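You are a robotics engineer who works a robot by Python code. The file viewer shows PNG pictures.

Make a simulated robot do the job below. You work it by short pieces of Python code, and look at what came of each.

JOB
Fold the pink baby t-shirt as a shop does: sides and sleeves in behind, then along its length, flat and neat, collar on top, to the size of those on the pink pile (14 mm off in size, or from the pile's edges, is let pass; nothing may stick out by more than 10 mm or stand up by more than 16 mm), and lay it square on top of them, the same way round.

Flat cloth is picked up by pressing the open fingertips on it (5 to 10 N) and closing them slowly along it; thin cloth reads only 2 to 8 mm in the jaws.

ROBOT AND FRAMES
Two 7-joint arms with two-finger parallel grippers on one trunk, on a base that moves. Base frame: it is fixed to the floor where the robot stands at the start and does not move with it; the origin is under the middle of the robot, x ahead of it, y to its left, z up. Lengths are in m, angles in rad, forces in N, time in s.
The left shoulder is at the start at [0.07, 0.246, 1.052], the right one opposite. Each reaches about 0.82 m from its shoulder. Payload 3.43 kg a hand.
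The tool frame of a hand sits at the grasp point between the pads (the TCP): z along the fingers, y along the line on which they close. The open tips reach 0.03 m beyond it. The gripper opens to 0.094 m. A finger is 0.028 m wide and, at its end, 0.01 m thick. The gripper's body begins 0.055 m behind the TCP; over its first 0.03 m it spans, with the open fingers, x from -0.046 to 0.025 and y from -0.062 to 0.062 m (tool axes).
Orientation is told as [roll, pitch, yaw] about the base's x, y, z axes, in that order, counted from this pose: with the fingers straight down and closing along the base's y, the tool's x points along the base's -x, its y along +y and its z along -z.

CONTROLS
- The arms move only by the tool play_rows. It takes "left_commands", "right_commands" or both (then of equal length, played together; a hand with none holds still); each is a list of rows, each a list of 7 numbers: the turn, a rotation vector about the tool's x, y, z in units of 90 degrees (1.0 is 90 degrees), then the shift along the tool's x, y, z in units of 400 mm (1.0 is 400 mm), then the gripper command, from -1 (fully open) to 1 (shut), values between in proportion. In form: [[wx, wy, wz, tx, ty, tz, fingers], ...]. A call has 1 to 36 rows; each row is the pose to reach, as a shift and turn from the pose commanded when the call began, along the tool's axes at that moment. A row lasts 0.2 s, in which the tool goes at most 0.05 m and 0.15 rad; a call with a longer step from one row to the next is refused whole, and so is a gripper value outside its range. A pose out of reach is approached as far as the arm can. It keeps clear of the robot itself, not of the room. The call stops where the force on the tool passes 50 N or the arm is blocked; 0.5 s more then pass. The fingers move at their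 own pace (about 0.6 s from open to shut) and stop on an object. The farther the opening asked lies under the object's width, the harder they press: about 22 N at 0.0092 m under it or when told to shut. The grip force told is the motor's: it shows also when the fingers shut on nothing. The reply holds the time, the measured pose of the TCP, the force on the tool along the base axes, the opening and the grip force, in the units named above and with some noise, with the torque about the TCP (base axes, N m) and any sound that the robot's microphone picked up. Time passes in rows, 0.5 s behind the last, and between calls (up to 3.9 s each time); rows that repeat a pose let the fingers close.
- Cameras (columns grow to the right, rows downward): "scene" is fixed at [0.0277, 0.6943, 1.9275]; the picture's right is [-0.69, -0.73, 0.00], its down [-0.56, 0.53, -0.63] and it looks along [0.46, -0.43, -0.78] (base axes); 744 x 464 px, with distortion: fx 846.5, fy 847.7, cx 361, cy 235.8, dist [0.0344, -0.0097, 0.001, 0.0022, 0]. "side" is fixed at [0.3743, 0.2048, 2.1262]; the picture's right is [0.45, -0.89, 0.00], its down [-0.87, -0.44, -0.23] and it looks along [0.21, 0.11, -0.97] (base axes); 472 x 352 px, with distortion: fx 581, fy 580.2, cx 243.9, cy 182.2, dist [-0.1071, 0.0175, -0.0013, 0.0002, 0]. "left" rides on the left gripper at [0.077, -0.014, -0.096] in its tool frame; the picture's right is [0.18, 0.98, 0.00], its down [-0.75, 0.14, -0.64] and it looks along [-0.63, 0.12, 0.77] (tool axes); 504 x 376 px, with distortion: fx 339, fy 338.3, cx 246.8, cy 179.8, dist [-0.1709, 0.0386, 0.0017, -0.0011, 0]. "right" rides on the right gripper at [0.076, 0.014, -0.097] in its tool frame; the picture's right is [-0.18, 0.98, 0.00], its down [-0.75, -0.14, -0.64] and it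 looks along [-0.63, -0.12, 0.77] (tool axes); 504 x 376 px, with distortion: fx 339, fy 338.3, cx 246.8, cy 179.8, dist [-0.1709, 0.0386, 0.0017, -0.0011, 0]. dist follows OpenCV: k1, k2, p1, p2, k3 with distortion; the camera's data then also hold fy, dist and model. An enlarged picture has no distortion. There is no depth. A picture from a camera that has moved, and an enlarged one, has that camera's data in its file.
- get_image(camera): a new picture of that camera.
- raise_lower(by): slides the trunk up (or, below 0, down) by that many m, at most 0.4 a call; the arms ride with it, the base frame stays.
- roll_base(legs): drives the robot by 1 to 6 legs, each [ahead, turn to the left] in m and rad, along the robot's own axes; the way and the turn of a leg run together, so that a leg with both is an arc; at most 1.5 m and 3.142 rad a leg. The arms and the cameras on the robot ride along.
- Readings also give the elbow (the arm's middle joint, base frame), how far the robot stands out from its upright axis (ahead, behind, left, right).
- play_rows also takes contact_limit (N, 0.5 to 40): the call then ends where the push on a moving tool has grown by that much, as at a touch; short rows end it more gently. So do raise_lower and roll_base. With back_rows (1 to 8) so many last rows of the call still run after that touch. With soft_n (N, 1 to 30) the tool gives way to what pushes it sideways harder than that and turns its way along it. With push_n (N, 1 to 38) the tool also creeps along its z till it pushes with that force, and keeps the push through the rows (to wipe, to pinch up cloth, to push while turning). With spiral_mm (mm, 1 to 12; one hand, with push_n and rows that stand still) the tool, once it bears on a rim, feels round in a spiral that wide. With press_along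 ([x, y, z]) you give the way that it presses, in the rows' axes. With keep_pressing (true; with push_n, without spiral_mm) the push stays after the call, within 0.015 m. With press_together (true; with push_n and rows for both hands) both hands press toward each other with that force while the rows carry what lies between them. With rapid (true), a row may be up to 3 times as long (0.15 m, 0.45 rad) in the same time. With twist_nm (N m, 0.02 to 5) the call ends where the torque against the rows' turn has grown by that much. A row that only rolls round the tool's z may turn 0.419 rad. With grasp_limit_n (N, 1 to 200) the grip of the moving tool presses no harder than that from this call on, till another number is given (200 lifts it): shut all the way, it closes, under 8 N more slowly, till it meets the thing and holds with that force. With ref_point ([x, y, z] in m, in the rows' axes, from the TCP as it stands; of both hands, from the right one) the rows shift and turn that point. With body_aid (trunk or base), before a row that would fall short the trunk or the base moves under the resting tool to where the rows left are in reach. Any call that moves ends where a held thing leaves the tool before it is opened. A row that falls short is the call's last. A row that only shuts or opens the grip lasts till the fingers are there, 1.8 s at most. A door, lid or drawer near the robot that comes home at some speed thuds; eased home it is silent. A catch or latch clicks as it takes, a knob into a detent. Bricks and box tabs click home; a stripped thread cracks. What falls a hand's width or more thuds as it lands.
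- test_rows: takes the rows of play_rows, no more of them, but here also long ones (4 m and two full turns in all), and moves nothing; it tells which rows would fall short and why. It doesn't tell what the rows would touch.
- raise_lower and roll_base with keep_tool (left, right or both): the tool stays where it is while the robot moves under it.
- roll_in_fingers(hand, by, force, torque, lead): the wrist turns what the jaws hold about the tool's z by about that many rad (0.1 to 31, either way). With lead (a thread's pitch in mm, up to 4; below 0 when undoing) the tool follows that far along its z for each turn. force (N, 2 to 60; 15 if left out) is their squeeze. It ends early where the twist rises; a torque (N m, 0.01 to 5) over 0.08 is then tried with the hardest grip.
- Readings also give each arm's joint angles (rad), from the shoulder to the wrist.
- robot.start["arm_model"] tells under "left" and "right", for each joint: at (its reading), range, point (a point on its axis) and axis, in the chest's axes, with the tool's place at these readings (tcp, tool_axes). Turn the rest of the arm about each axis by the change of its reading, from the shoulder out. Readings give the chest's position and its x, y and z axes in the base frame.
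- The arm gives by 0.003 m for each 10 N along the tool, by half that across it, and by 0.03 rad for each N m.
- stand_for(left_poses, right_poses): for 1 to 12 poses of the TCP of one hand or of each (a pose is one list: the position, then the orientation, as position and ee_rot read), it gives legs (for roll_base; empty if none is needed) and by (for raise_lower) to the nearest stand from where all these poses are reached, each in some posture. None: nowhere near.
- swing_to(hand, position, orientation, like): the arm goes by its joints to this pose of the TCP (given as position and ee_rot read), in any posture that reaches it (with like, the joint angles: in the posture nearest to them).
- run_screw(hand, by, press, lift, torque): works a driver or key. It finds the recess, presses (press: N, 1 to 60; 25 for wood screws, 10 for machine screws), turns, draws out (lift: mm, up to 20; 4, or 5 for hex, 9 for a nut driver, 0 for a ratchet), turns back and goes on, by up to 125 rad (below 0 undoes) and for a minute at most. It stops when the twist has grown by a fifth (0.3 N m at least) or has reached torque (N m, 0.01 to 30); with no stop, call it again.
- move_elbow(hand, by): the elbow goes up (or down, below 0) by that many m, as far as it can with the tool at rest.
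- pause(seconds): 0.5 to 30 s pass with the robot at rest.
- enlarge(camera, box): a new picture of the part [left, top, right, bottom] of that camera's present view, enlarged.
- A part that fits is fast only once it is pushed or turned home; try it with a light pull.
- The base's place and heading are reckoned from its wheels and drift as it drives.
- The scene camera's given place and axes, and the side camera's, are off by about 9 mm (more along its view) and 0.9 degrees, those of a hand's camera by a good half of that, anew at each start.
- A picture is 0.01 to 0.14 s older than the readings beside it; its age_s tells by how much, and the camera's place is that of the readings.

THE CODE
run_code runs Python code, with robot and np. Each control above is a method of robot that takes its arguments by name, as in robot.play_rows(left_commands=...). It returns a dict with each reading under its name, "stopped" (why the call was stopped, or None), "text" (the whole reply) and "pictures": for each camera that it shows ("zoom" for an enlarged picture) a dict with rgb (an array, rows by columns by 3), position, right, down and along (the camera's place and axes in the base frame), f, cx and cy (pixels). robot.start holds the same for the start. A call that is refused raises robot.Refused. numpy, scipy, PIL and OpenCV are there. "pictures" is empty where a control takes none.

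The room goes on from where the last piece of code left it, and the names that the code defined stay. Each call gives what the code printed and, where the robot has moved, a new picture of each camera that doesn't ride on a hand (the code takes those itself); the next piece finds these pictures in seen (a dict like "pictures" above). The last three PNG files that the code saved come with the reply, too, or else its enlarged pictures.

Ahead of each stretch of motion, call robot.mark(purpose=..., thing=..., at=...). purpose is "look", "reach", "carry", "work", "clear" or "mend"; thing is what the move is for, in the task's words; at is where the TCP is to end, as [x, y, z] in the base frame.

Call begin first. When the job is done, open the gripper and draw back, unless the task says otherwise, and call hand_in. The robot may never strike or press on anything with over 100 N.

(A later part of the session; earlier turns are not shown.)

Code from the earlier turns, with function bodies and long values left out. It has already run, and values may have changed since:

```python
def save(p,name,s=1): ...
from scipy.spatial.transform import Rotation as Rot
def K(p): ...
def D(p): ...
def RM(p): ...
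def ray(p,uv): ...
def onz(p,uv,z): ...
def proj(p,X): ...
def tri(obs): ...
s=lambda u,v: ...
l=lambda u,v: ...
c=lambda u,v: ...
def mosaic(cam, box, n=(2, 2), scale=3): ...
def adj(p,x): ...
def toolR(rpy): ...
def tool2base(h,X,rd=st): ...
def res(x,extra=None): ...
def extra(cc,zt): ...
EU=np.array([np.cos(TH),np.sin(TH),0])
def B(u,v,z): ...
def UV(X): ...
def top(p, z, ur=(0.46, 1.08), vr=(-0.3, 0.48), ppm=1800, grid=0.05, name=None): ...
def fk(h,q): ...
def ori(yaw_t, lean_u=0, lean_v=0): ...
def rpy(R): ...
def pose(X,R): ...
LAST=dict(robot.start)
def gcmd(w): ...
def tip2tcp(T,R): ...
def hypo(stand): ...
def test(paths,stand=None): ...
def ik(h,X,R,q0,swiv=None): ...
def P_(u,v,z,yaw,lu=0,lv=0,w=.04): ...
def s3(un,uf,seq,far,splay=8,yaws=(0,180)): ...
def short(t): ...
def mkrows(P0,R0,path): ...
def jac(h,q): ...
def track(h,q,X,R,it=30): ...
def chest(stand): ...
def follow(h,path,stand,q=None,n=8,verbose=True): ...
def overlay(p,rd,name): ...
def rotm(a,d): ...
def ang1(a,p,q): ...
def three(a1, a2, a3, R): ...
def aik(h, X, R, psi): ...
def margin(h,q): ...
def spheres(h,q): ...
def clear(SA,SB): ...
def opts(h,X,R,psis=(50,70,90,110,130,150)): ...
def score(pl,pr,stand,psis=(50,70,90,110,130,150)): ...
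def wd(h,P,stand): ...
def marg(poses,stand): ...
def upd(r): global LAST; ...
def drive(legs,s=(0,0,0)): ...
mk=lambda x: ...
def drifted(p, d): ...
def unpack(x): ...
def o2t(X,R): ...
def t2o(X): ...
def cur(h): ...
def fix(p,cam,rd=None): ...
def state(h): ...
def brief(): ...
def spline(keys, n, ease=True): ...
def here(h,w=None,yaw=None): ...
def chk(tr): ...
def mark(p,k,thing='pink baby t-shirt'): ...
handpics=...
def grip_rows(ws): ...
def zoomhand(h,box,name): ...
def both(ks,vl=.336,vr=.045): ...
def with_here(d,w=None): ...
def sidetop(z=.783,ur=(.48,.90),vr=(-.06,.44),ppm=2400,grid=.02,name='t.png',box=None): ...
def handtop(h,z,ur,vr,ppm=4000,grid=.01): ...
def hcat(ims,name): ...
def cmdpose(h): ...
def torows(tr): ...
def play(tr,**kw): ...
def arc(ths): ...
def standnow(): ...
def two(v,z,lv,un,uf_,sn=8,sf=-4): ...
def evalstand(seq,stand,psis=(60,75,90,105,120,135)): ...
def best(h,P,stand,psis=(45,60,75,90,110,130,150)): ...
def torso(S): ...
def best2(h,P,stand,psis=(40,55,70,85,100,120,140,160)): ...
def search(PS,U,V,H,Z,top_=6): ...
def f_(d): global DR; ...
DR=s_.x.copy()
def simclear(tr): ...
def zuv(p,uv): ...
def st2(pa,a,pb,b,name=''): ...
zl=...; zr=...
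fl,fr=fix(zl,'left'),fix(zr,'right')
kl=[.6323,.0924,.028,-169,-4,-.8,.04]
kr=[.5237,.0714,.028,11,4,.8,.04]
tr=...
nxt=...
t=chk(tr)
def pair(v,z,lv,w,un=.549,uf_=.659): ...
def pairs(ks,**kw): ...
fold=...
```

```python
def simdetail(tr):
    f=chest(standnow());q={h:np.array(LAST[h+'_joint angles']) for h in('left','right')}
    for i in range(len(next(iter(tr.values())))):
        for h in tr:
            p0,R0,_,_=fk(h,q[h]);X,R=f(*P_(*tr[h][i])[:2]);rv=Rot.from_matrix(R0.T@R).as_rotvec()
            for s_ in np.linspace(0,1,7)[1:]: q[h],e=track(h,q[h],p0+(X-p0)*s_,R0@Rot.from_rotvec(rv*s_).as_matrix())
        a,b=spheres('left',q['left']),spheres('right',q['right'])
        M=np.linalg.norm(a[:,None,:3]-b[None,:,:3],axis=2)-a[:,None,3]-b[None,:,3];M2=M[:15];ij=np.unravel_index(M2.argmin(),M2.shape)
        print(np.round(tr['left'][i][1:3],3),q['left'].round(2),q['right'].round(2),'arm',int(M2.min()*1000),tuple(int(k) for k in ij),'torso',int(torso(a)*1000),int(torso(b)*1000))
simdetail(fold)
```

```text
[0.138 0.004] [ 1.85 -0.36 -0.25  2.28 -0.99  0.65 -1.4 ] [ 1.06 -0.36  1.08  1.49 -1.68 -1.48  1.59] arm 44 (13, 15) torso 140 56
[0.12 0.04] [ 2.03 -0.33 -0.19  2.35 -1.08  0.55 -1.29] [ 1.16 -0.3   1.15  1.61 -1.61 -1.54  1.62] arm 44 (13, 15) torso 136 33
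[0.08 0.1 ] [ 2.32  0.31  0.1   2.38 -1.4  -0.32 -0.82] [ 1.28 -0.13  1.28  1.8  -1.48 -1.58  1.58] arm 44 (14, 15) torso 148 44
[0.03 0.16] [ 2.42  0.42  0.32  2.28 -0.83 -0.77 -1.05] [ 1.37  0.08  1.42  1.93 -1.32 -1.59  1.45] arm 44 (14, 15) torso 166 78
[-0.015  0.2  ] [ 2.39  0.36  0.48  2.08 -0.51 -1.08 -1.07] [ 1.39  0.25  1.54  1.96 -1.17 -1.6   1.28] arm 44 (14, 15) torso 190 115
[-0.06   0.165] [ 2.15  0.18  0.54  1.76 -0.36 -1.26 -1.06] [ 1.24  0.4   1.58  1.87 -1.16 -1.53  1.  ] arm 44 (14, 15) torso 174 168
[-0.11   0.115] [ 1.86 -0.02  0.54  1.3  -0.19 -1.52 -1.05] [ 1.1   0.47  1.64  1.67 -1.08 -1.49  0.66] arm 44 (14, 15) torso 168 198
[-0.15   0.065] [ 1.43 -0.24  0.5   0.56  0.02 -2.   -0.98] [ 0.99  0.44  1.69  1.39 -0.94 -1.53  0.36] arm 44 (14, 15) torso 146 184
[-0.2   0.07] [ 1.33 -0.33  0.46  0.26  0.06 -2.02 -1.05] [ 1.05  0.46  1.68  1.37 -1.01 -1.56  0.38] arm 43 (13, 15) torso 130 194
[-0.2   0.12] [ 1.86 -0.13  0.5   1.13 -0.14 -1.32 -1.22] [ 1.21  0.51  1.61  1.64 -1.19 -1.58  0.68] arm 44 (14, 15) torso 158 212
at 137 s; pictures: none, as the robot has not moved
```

```python
kl=[.6307,.0963,.012,-168.3,-4,-.8,.032];kr=[.5221,.0733,.012,11.7,4,.8,.032]
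tr=spline(with_here({'left':[kl],'right':[kr]}),3);play(tr)
L=[kl]*4;R=[kr]*4
for s_ in (1-np.cos(np.linspace(0,np.pi,13)[1:]))/2:
    a=np.radians(11.7*(1-s_));c=np.array([.5764,.0848])*(1-s_)+np.array([.604,.134])*s_;e=np.array([np.cos(a),np.sin(a)])*.0555
    L.append([*(c+e),.012,-180+np.degrees(a),-4,-.8*(1-s_),.032]);R.append([*(c-e),.012,np.degrees(a),4,.8*(1-s_),.032])
tr={'left':L,'right':R};t=chk(tr);print(t)
if t.startswith('OK'):
    mark('work',L[-1],'shoulders of the pink baby t-shirt');play(tr,push_n=5);hp=handpics()
    sp=sidetop(z=.825,ur=(.47,.75),vr=(-.22,.20),ppm=2800,grid=.02,name='t2.png')
```

```text
t 138.6 stopped None base [0.2453, 0.2337, -0.635] chest z 1.2539
left tip [0.6306 0.0967 0.0117] yaw,lu,lv [-168.3   -3.8   -0.9] w 0.0315 gf 0.1 F [0.3, -0.1, 0.6] q [ 1.96 -0.31 -0.07  2.28 -0.79  0.47 -1.26]
right tip [0.5223 0.0731 0.0113] yaw,lu,lv [11.5  4.1  0.7] w 0.0312 gf 0.0 F [-0.2, 0.4, 0.6] q [ 1.17 -0.13  1.09  1.72 -1.71 -1.43  1.36]
OK | left_ step 0.006 m 0.026 rad | right step 0.009 m 0.026 rad
t 142.2 stopped None base [0.2453, 0.2337, -0.635] chest z 1.2539
left tip [0.6581 0.1332 0.0041] yaw,lu,lv [-179.7   -3.9   -0. ] w 0.0319 gf 1.1 F [-0.6, -1.9, 6.1] q [ 1.87 -0.29 -0.21  2.27 -0.94  0.58 -1.46]
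right tip [0.5488 0.1336 0.0045] yaw,lu,lv [ 0.3  4.1 -0.2] w 0.0312 gf 0.9 F [-0.1, -0.7, 3.1] q [ 1.09 -0.36  1.07  1.5  -1.67 -1.45  1.58]
at 142 s; pictures: scene, side, hands.png, t2.png
```

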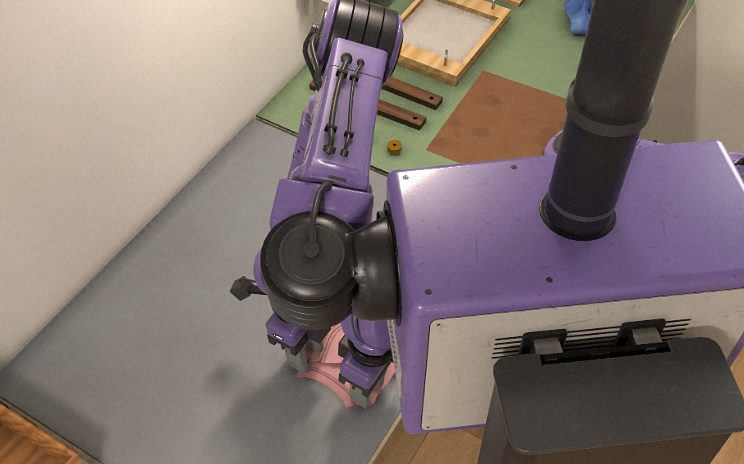

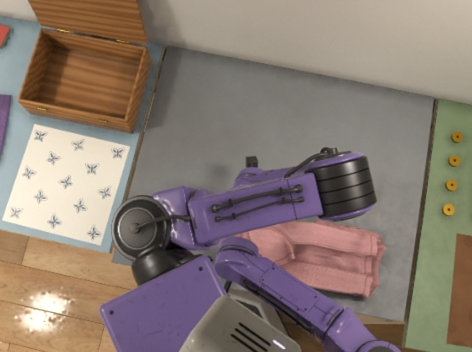

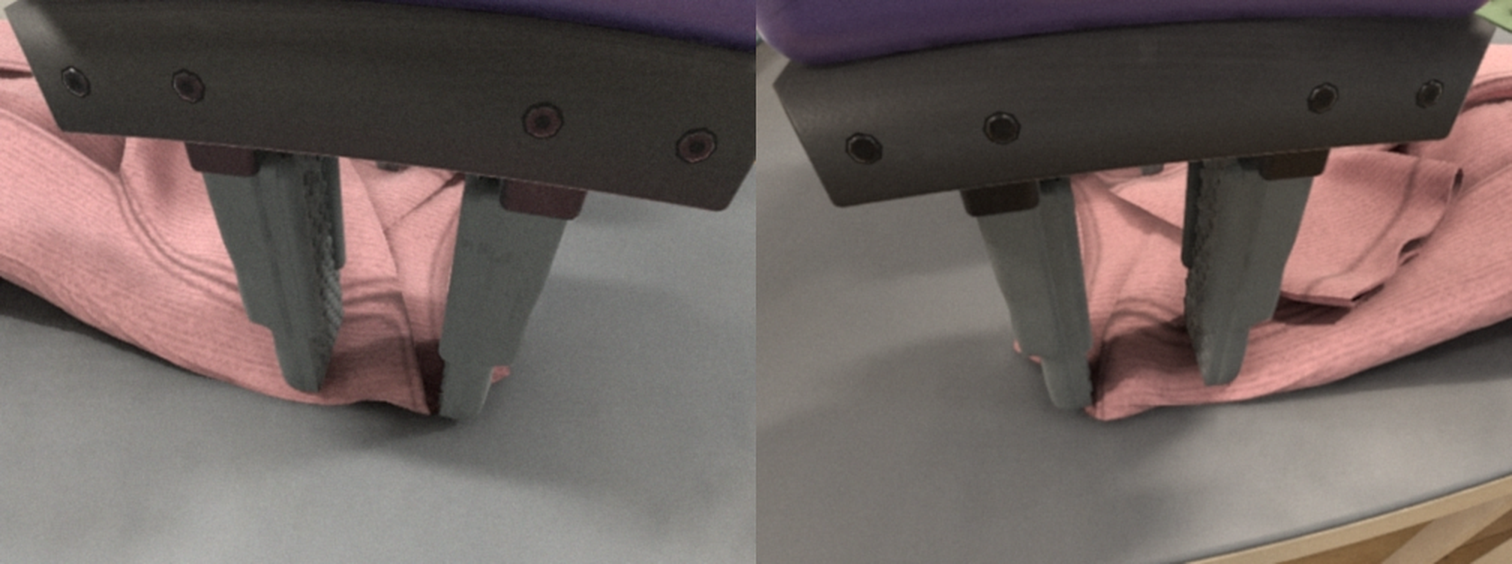

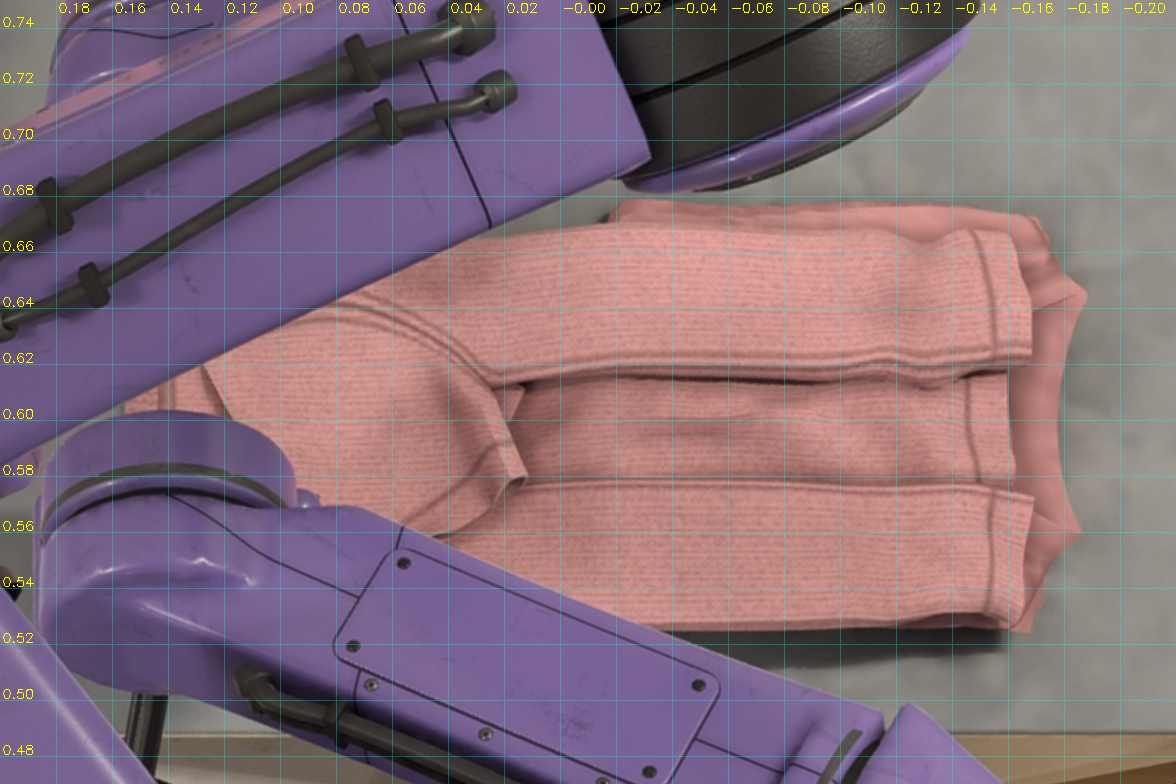

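```python
zr=zoomhand('right',[160,70,360,200],'zr.png');zl=zoomhand('left',[140,70,340,200],'zl.png')
hcat([top(fix(zl,'left'),.784,(.62,.70),(.09,.19),6000,.01),top(fix(zr,'right'),.784,(.51,.59),(.09,.19),6000,.01)],'t.png')
```

```text
at 142 s; pictures: zr.png, zl.png, t.png
```

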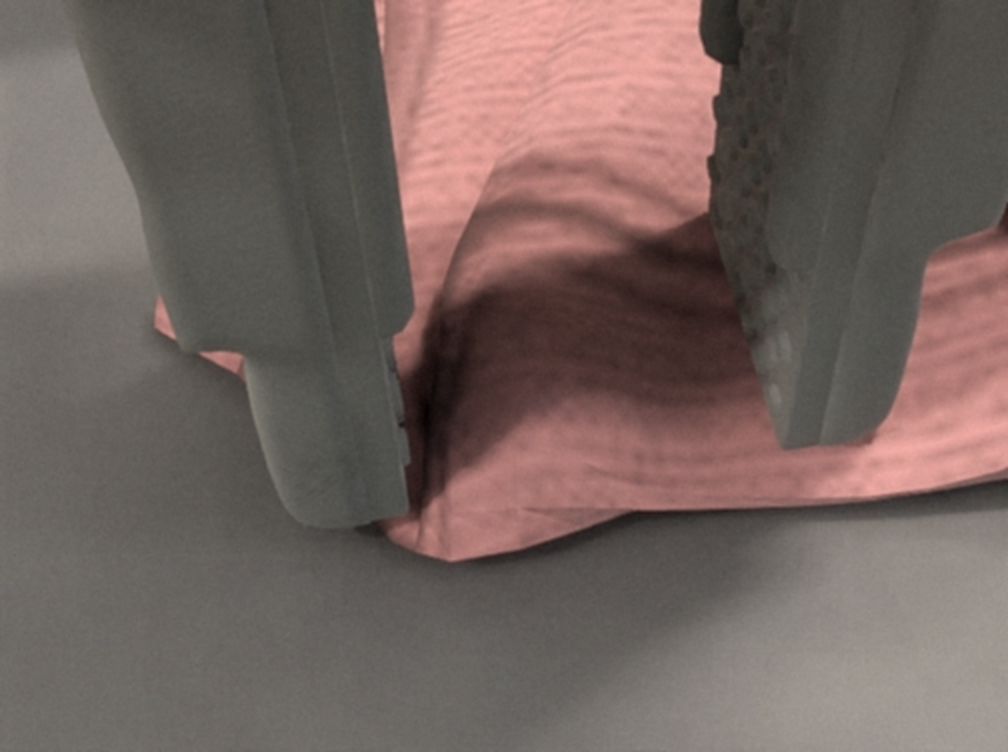

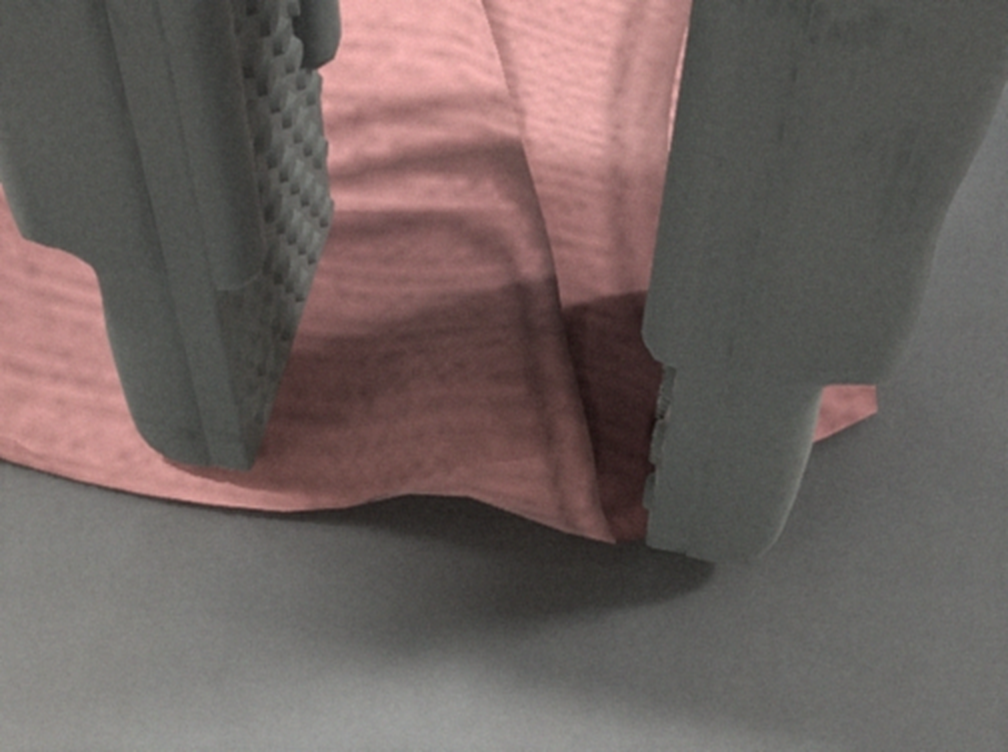

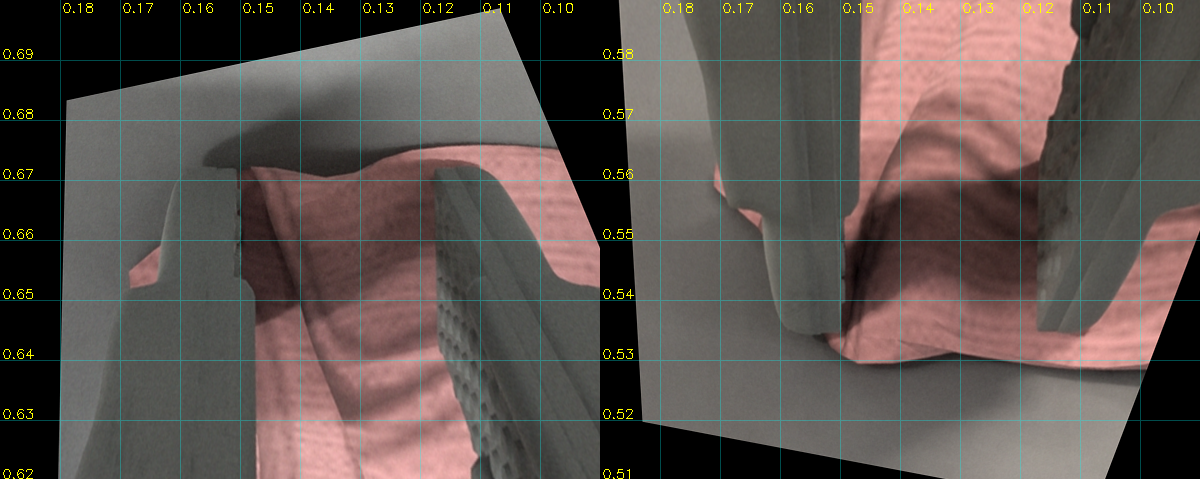

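```python
ws=[.0315,.0315,.028,.024,.020,.016,.012,.008,0,0,0,0,0]
sh=[0,0,0,.001,.003,.005,.007,.009,.011,.012,.012,.012,.012]
OFF={'left':0,'right':0};sl,sr=state('left'),state('right')
tr={'left':[[sl[0],sl[1]-d,sl[2],-180,-4,-3 if i else -1.5,w] for i,(w,d) in enumerate(zip(ws,sh))],'right':[[sr[0],sr[1]-d,sr[2],0,4,-3 if i else -1.5,w] for i,(w,d) in enumerate(zip(ws,sh))]}
t=chk(tr);print(t)
if t.startswith('OK'):
    mark('reach',tr['left'][-1],'shoulders of the pink baby t-shirt');play(tr,push_n=7)
    zr=zoomhand('right',[160,70,360,200],'zr.png');zl=zoomhand('left',[140,70,340,200],'zl.png')
```

```text
OK | left_ step 0.002 m 0.027 rad | right step 0.002 m 0.026 rad
t 145.5 stopped None base [0.2453, 0.2337, -0.635] chest z 1.2539
left tip [0.6581 0.1232 0.0038] yaw,lu,lv [179.8  -4.   -2.7] w 0.0038 gf 21.9 F [-1.3, 2.2, 6.7] q [ 1.87 -0.29 -0.21  2.27 -0.94  0.64 -1.49]
right tip [0.5486 0.1245 0.0039] yaw,lu,lv [-0.1  4.  -2.3] w 0.0053 gf 22.1 F [0.4, 2.3, 6.6] q [ 1.12 -0.37  1.05  1.5  -1.65 -1.47  1.6 ]
at 146 s; hardest press of base, trunk or arm so far: 33 N; pictures: scene, side, zr.png, zl.png
```

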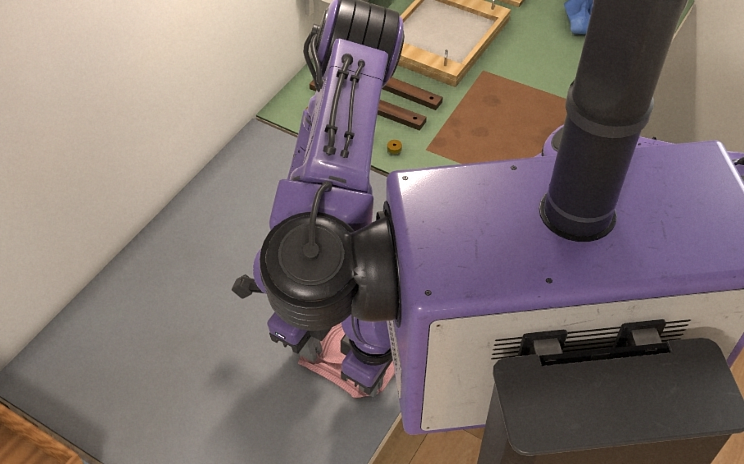

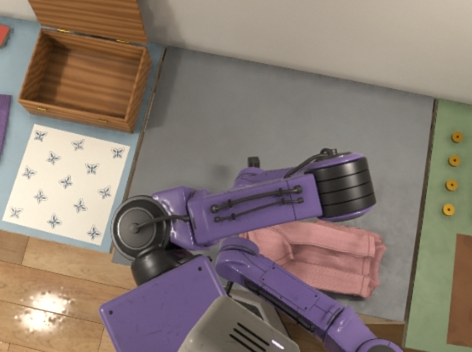

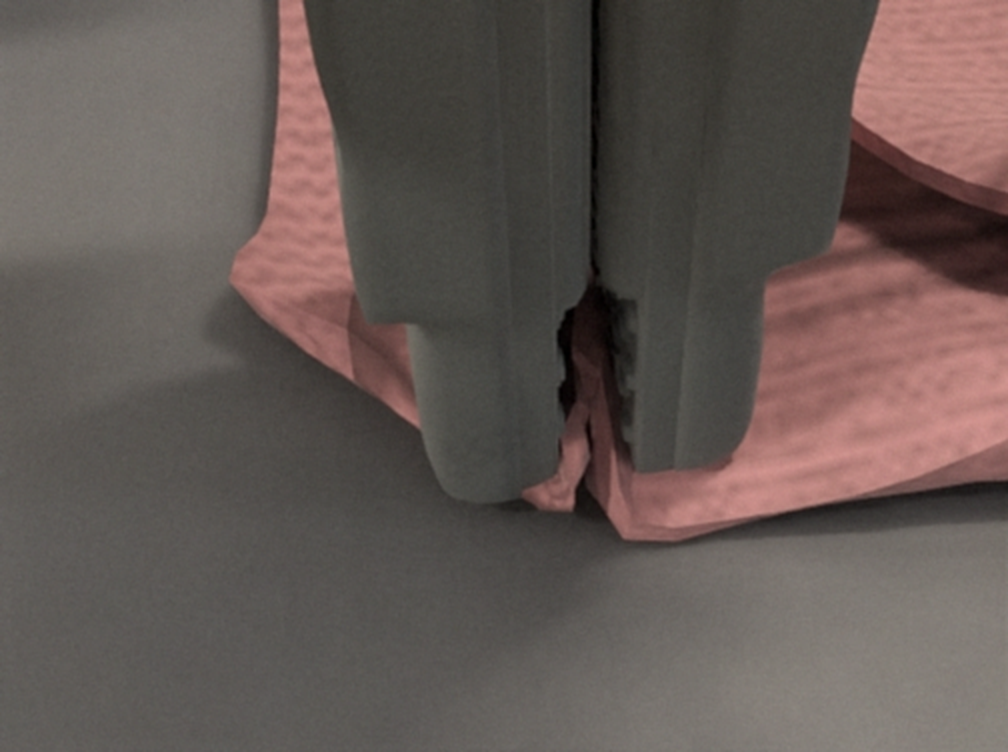

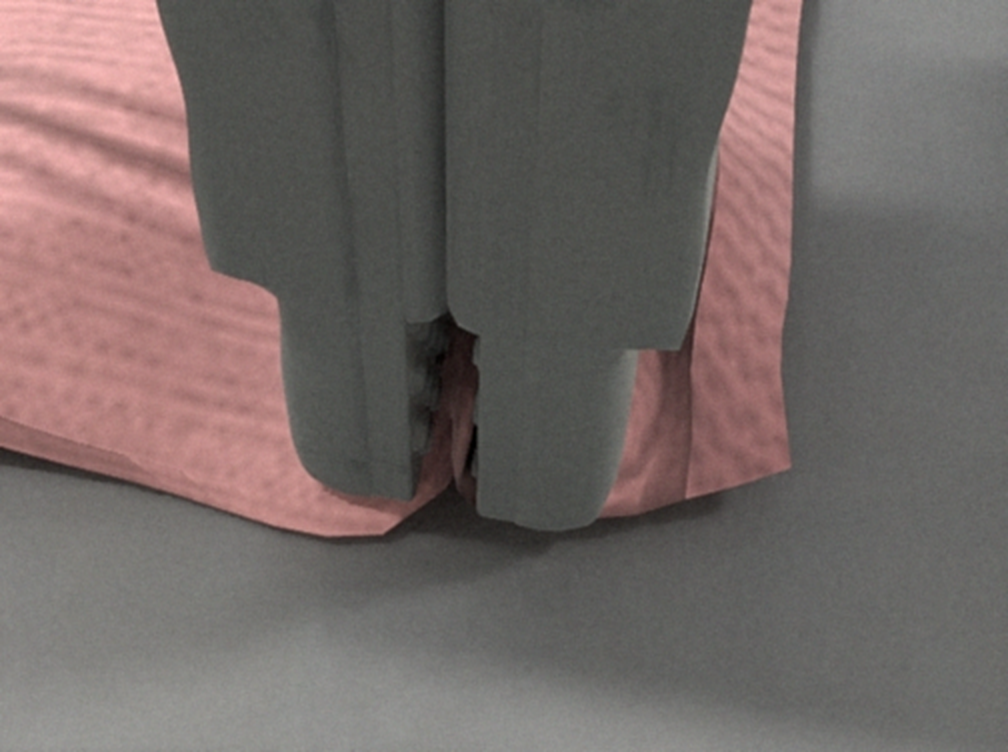

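```python
print(LAST['text'])
cs=fix(seen['scene'],'scene');Xt,Rt=o2t(LAST['chest position'],np.array(LAST['chest axes']).T)
def chestpt(uv,x=None,y=None):
    d=ray(cs,[uv])[0]@Rt;o=(cs['position']-Xt)@Rt
    s=(x-o[0])/d[0] if x is not None else (y-o[1])/d[1];return (o+s*d).round(3)
print('rear-left bottom',chestpt((405,432),y=.155),'rear-left top',chestpt((412,305),y=.155),'front-left top',chestpt((389,175),y=.155))
for h in('left','right'):
    t_,R_,p_,ax_=fk(h,LAST[h+'_joint angles']);print(h,'elbow',p_[3].round(3),'fore',p_[4].round(3),'wrist',p_[5].round(3))
a=robot.enlarge(camera='scene',box=[250,200,460,440]);save(a['pictures']['zoom'],'za.png',1.6)
b=robot.enlarge(camera='side',box=[100,170,420,352]);save(b['pictures']['zoom'],'zb.png',2.6)
```

```text
clock: 145.5
left_position: [0.6124, 0.2917, 0.8137]
left_ee_rot: [0.047, -0.07, -2.885]
left_contact_force: [-1.3, 2.2, 6.7]
left_mean force: [-1.09, 2.12, 7.1]
left_ft_torque: [-0.1, 0.0, 0.04]
left_grip_width: 0.0038
left_grip_force: 21.9
left_joint angles: [1.873, -0.291, -0.213, 2.271, -0.939, 0.635, -1.492]
left_elbow: [0.622, 0.166, 1.309]
right_position: [0.5024, 0.2631, 0.8138]
right_ee_rot: [-0.04, -0.07, 0.265]
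right_contact_force: [0.4, 2.3, 6.6]
right_mean force: [0.68, 2.4, 6.53]
right_ft_torque: [-0.07, 0.15, -0.02]
right_grip_width: 0.0053
right_grip_force: 22.1
right_joint angles: [1.117, -0.368, 1.054, 1.499, -1.651, -1.471, 1.604]
right_elbow: [0.414, -0.037, 1.126]
left joints allow a turn about the tool's z of: [0.349, -6.283]
right joints allow a turn about the tool's z of: [1.396, 0.0]
the right upper arm leant on something, up to 34 N
trunk travel left (down, up): [-0.833, 0.007]
robot x, y, heading: [0.2453, 0.2337, -0.635]
stands out: [0.41, 0.27, 0.37, 0.32]
chest position: [0.2434, 0.2359, 1.2539]
chest axes: [[0.8044, -0.594, 0.001], [0.594, 0.8044, 0.0002], [-0.001, 0.0004, 1.0]]
hardest press of base, trunk or arm so far: 33 N
rear-left bottom [ 0.03   0.155 -0.293] rear-left top [ 0.032  0.155 -0.018] front-left top [ 0.193  0.155 -0.003]
left elbow [0.345 0.169 0.055] fore [ 0.338  0.203 -0.05 ] wrist [ 0.264  0.28  -0.251]
right elbow [ 0.298 -0.118 -0.127] fore [ 0.277 -0.02  -0.175] wrist [ 0.178  0.17  -0.251]
at 146 s; hardest press of base, trunk or arm so far: 33 N; pictures: za.png, zb.png
```

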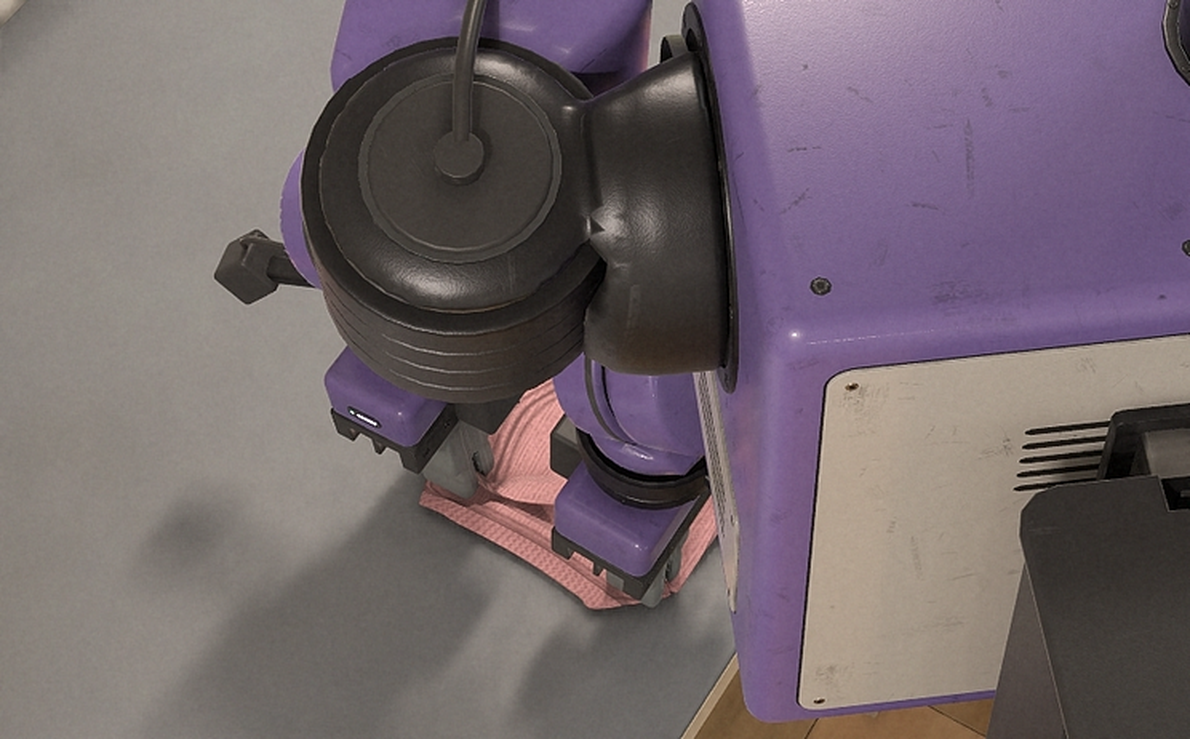

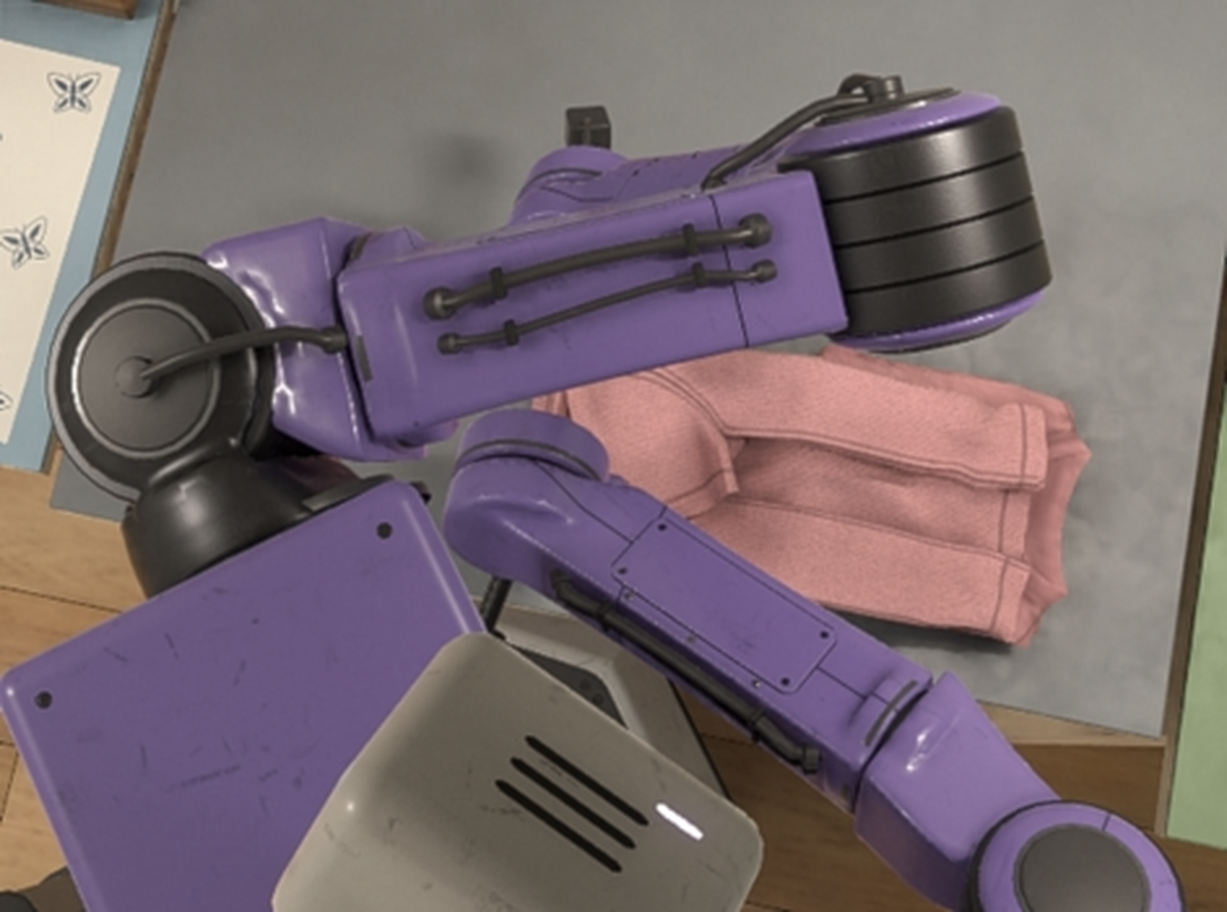

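```python
ks=[(.120,.005,0,0),(.115,.011,3,0),(.109,.022,6,0),(.103,.038,8,0),(.097,.056,10,0),(.092,.07,11,0)]
tr=pairs(ks,un=.5487,uf_=.6583)
t=chk(tr);print(t);simdetail(tr)
if t.startswith('OK'):
    mark('work',[.658,-.135,.066,-180,-4,36,0]);play(tr);print([l for l in LAST['text'].split('\n') if 'lean' in l or 'press' in l]);hp=handpics()
    sp=sidetop(z=.825,ur=(.47,.75),vr=(-.22,.20),ppm=2800,grid=.02,name='t2.png')
```

```text
OK | left_ step 0.019 m 0.052 rad | right step 0.019 m 0.052 rad
[0.12  0.005] [ 1.9  -0.28 -0.18  2.25 -0.96  0.52 -1.41] [ 1.12 -0.32  1.07  1.53 -1.66 -1.43  1.57] arm 44 (14, 15) torso 148 62
[0.115 0.011] [ 1.95 -0.25 -0.14  2.24 -1.    0.38 -1.3 ] [ 1.13 -0.27  1.1   1.57 -1.66 -1.39  1.52] arm 44 (14, 15) torso 148 64
[0.109 0.022] [ 2.01 -0.17 -0.07  2.23 -1.04  0.2  -1.2 ] [ 1.15 -0.21  1.14  1.62 -1.65 -1.36  1.48] arm 44 (14, 15) torso 151 66
[0.103 0.038] [ 2.08 -0.06 -0.01  2.24 -1.06  0.01 -1.14] [ 1.18 -0.16  1.17  1.67 -1.62 -1.36  1.46] arm 44 (14, 15) torso 157 64
[0.097 0.056] [ 2.15  0.06  0.06  2.25 -1.01 -0.18 -1.14] [ 1.2  -0.12  1.21  1.72 -1.58 -1.36  1.43] arm 44 (14, 15) torso 160 65
[0.092 0.07 ] [ 2.19  0.11  0.1   2.26 -0.96 -0.29 -1.15] [ 1.23 -0.09  1.24  1.75 -1.55 -1.36  1.42] arm 44 (14, 15) torso 162 66
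t 147.5 stopped None base [0.2453, 0.2337, -0.635] chest z 1.2523
left tip [0.6596 0.0912 0.0723] yaw,lu,lv [-179.8   -4.1   10.8] w 0.0034 gf 21.6 F [-0.4, 0.0, 0.5] q [ 2.21  0.1   0.09  2.27 -0.89 -0.27 -1.21]
right tip [0.5489 0.0903 0.072 ] yaw,lu,lv [-0.1  3.8 10.4] w 0.0049 gf 21.9 F [0.3, 0.9, -1.0] q [ 1.21 -0.08  1.26  1.76 -1.55 -1.41  1.44]
['hardest press of base, trunk or arm so far: 33 N']
at 148 s; hardest press of base, trunk or arm so far: 33 N; pictures: scene, side, hands.png, t2.png
```

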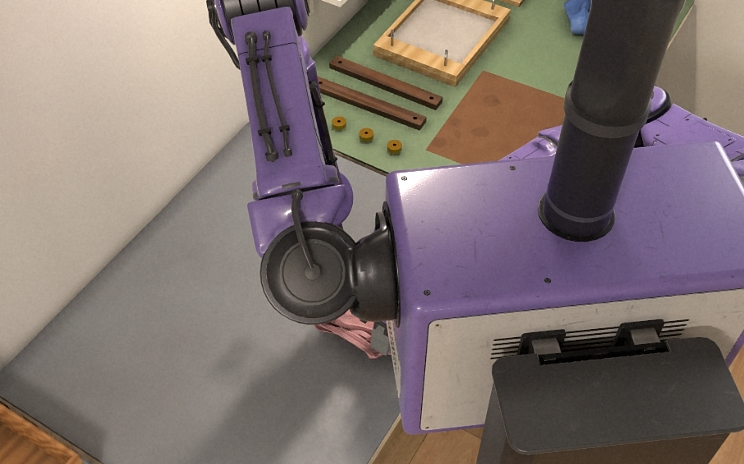

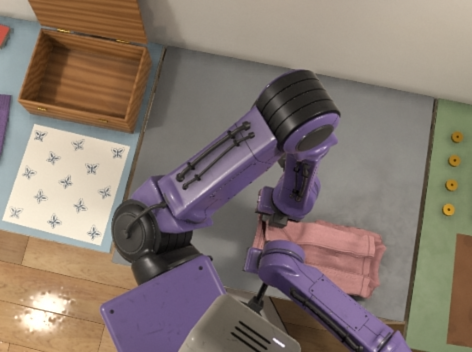

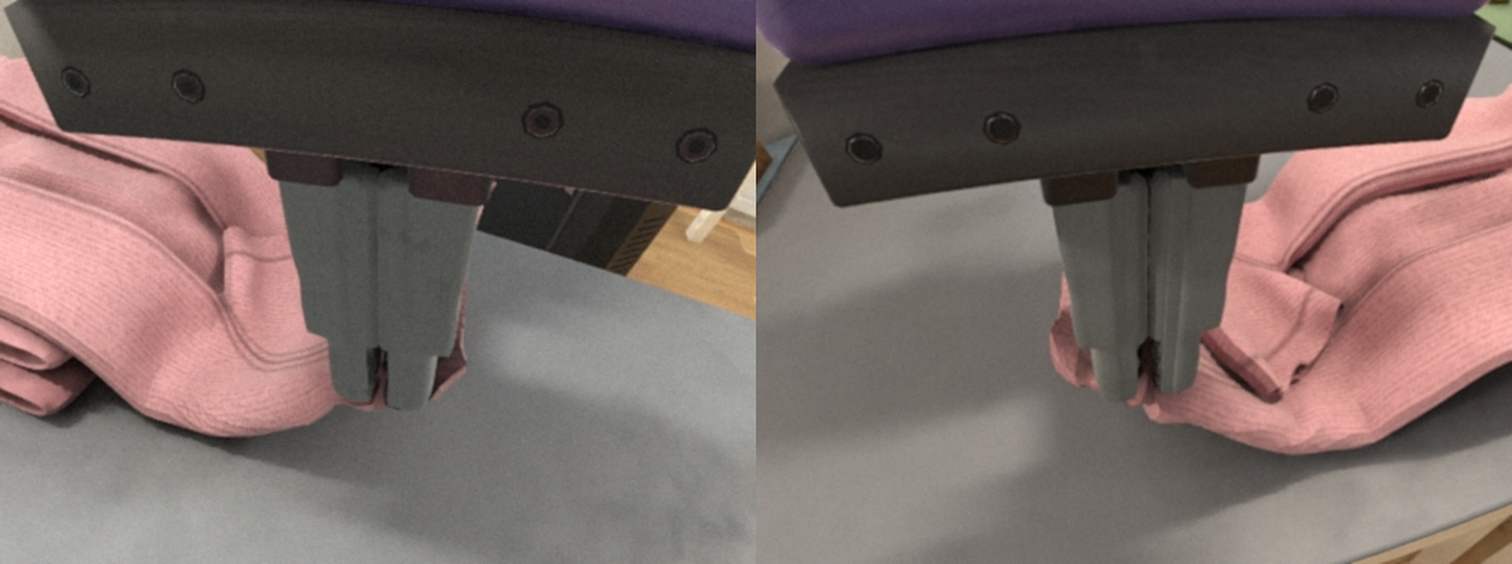

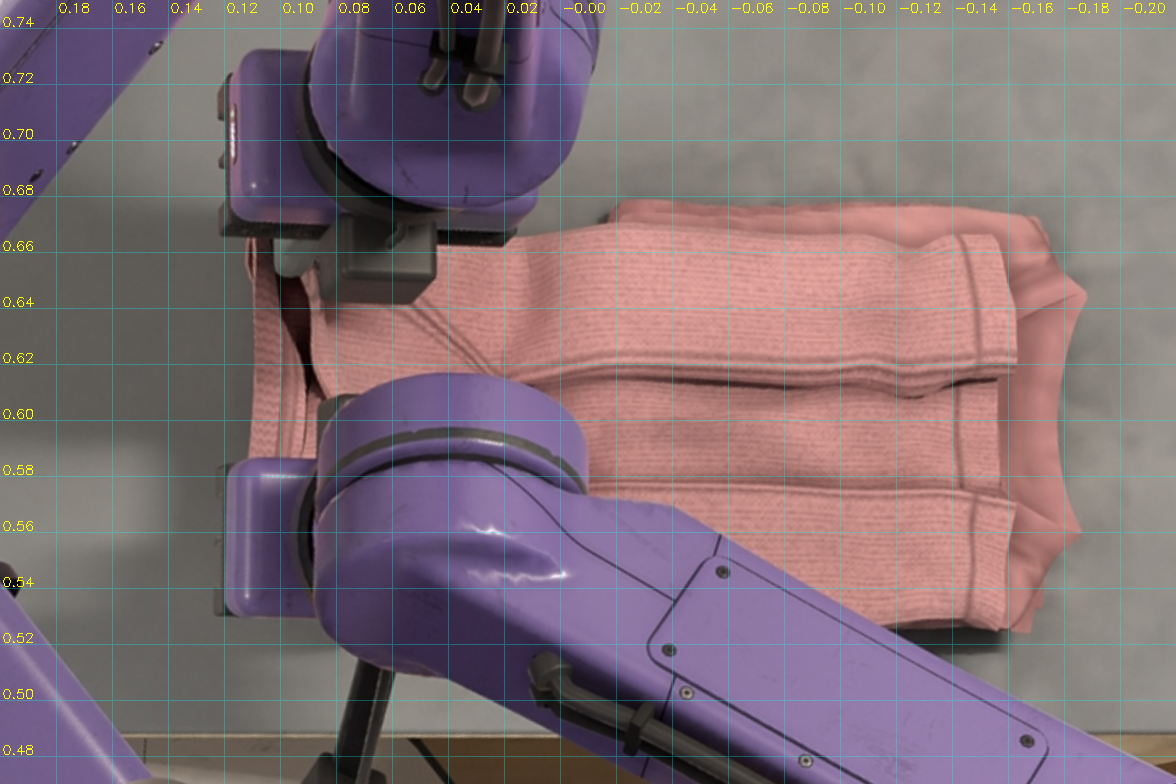

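```python
ks=[(.07,.112,13,0),(.035,.15,15,0),(-.008,.17,18,0),(-.045,.160,22,0),(-.075,.138,26,0),(-.103,.108,30,0),(-.124,.082,33,0)]
tr=spline(with_here(pairs(ks,un=.549,uf_=.659),0),15)
t=chk(tr);print(t,simclear(tr))
if t.startswith('OK'):
    play(tr);print([l for l in LAST['text'].split('\n') if 'lean' in l or 'press' in l]);hp=handpics()
    sp=sidetop(z=.83,ur=(.49,.72),vr=(-.22,.06),ppm=4000,grid=.02,name='t2.png')
```

```text
OK | left_ step 0.027 m 0.049 rad | right step 0.027 m 0.049 rad [28, 28, 28, 28, 28, 28, 28, 28, 28, 28, 28, 28, 28, 28, 28]
t 151.1 stopped None base [0.2453, 0.2337, -0.635] chest z 1.2531
left tip [ 0.6581 -0.1237  0.0816] yaw,lu,lv [180.   -4.   33.2] w 0.0034 gf 22.0 F [-0.9, 0.8, 2.0] q [ 1.73 -0.16  0.42  1.06 -0.04 -1.6  -1.11]
right tip [ 0.5495 -0.124   0.0806] yaw,lu,lv [ 0.4  4.2 33.1] w 0.0046 gf 21.8 F [-0.3, 0.4, -1.0] q [ 1.07  0.46  1.59  1.55 -1.03 -1.42  0.49]
['hardest press of base, trunk or arm so far: 33 N']
at 152 s; hardest press of base, trunk or arm so far: 33 N; pictures: scene, side, hands.png, t2.png
```

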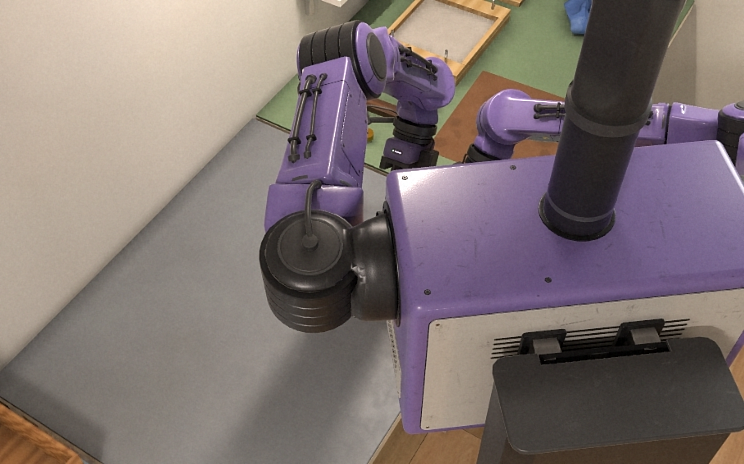

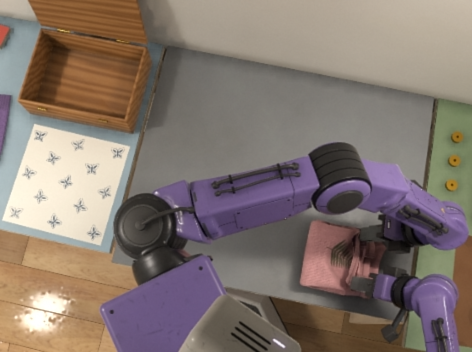

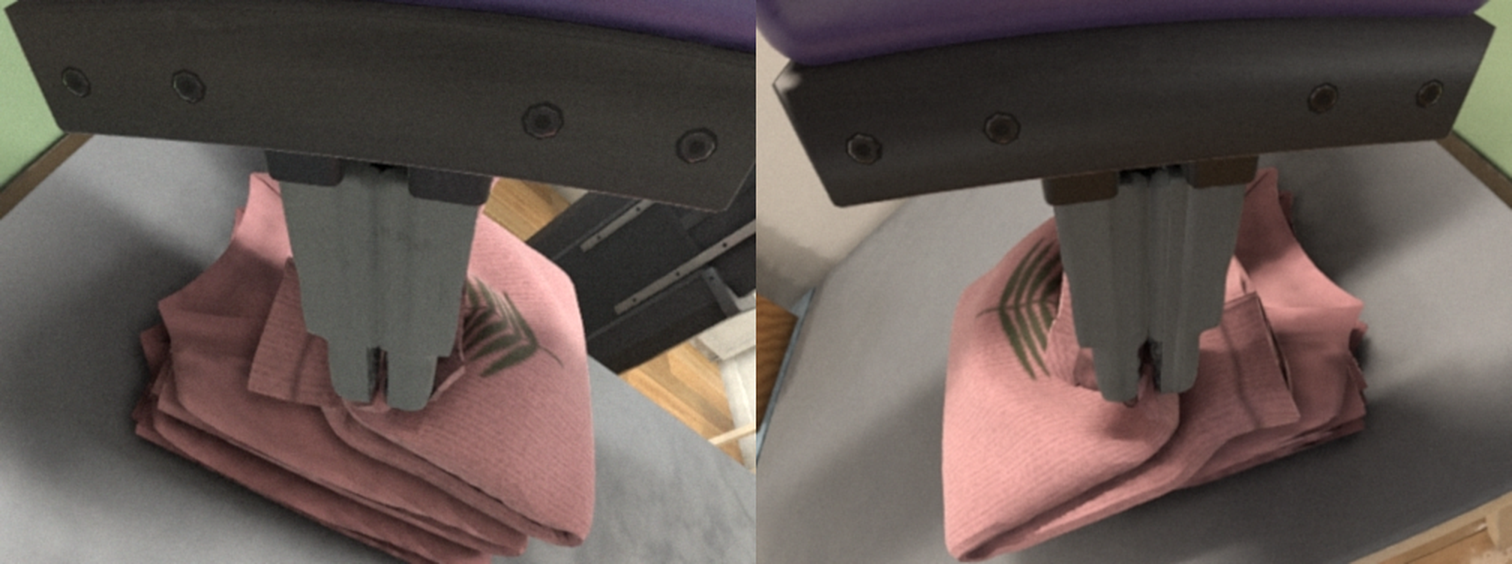

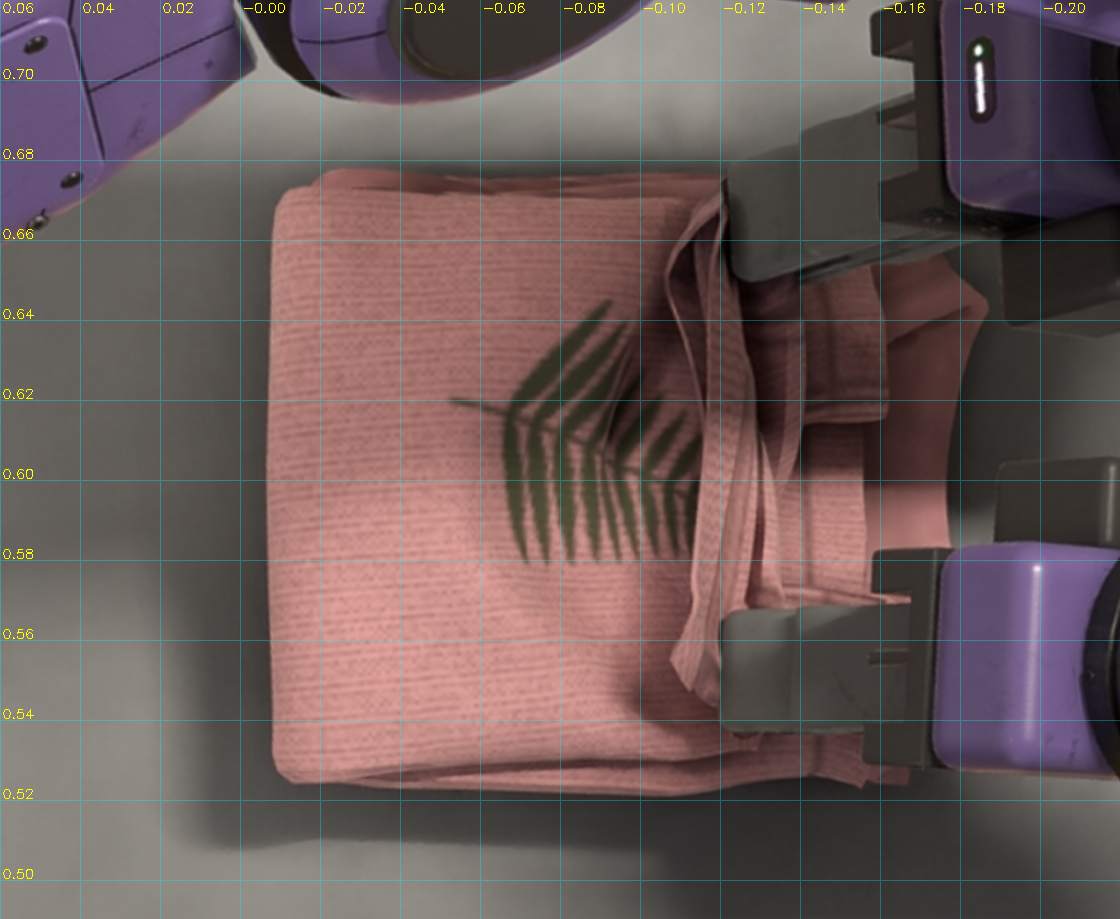

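```python
zr=zoomhand('right',[80,0,400,270],'zr.png');zl=zoomhand('left',[90,0,420,270],'zl.png')
```

```text
at 152 s; hardest press of base, trunk or arm so far: 33 N; pictures: zr.png, zl.png
```

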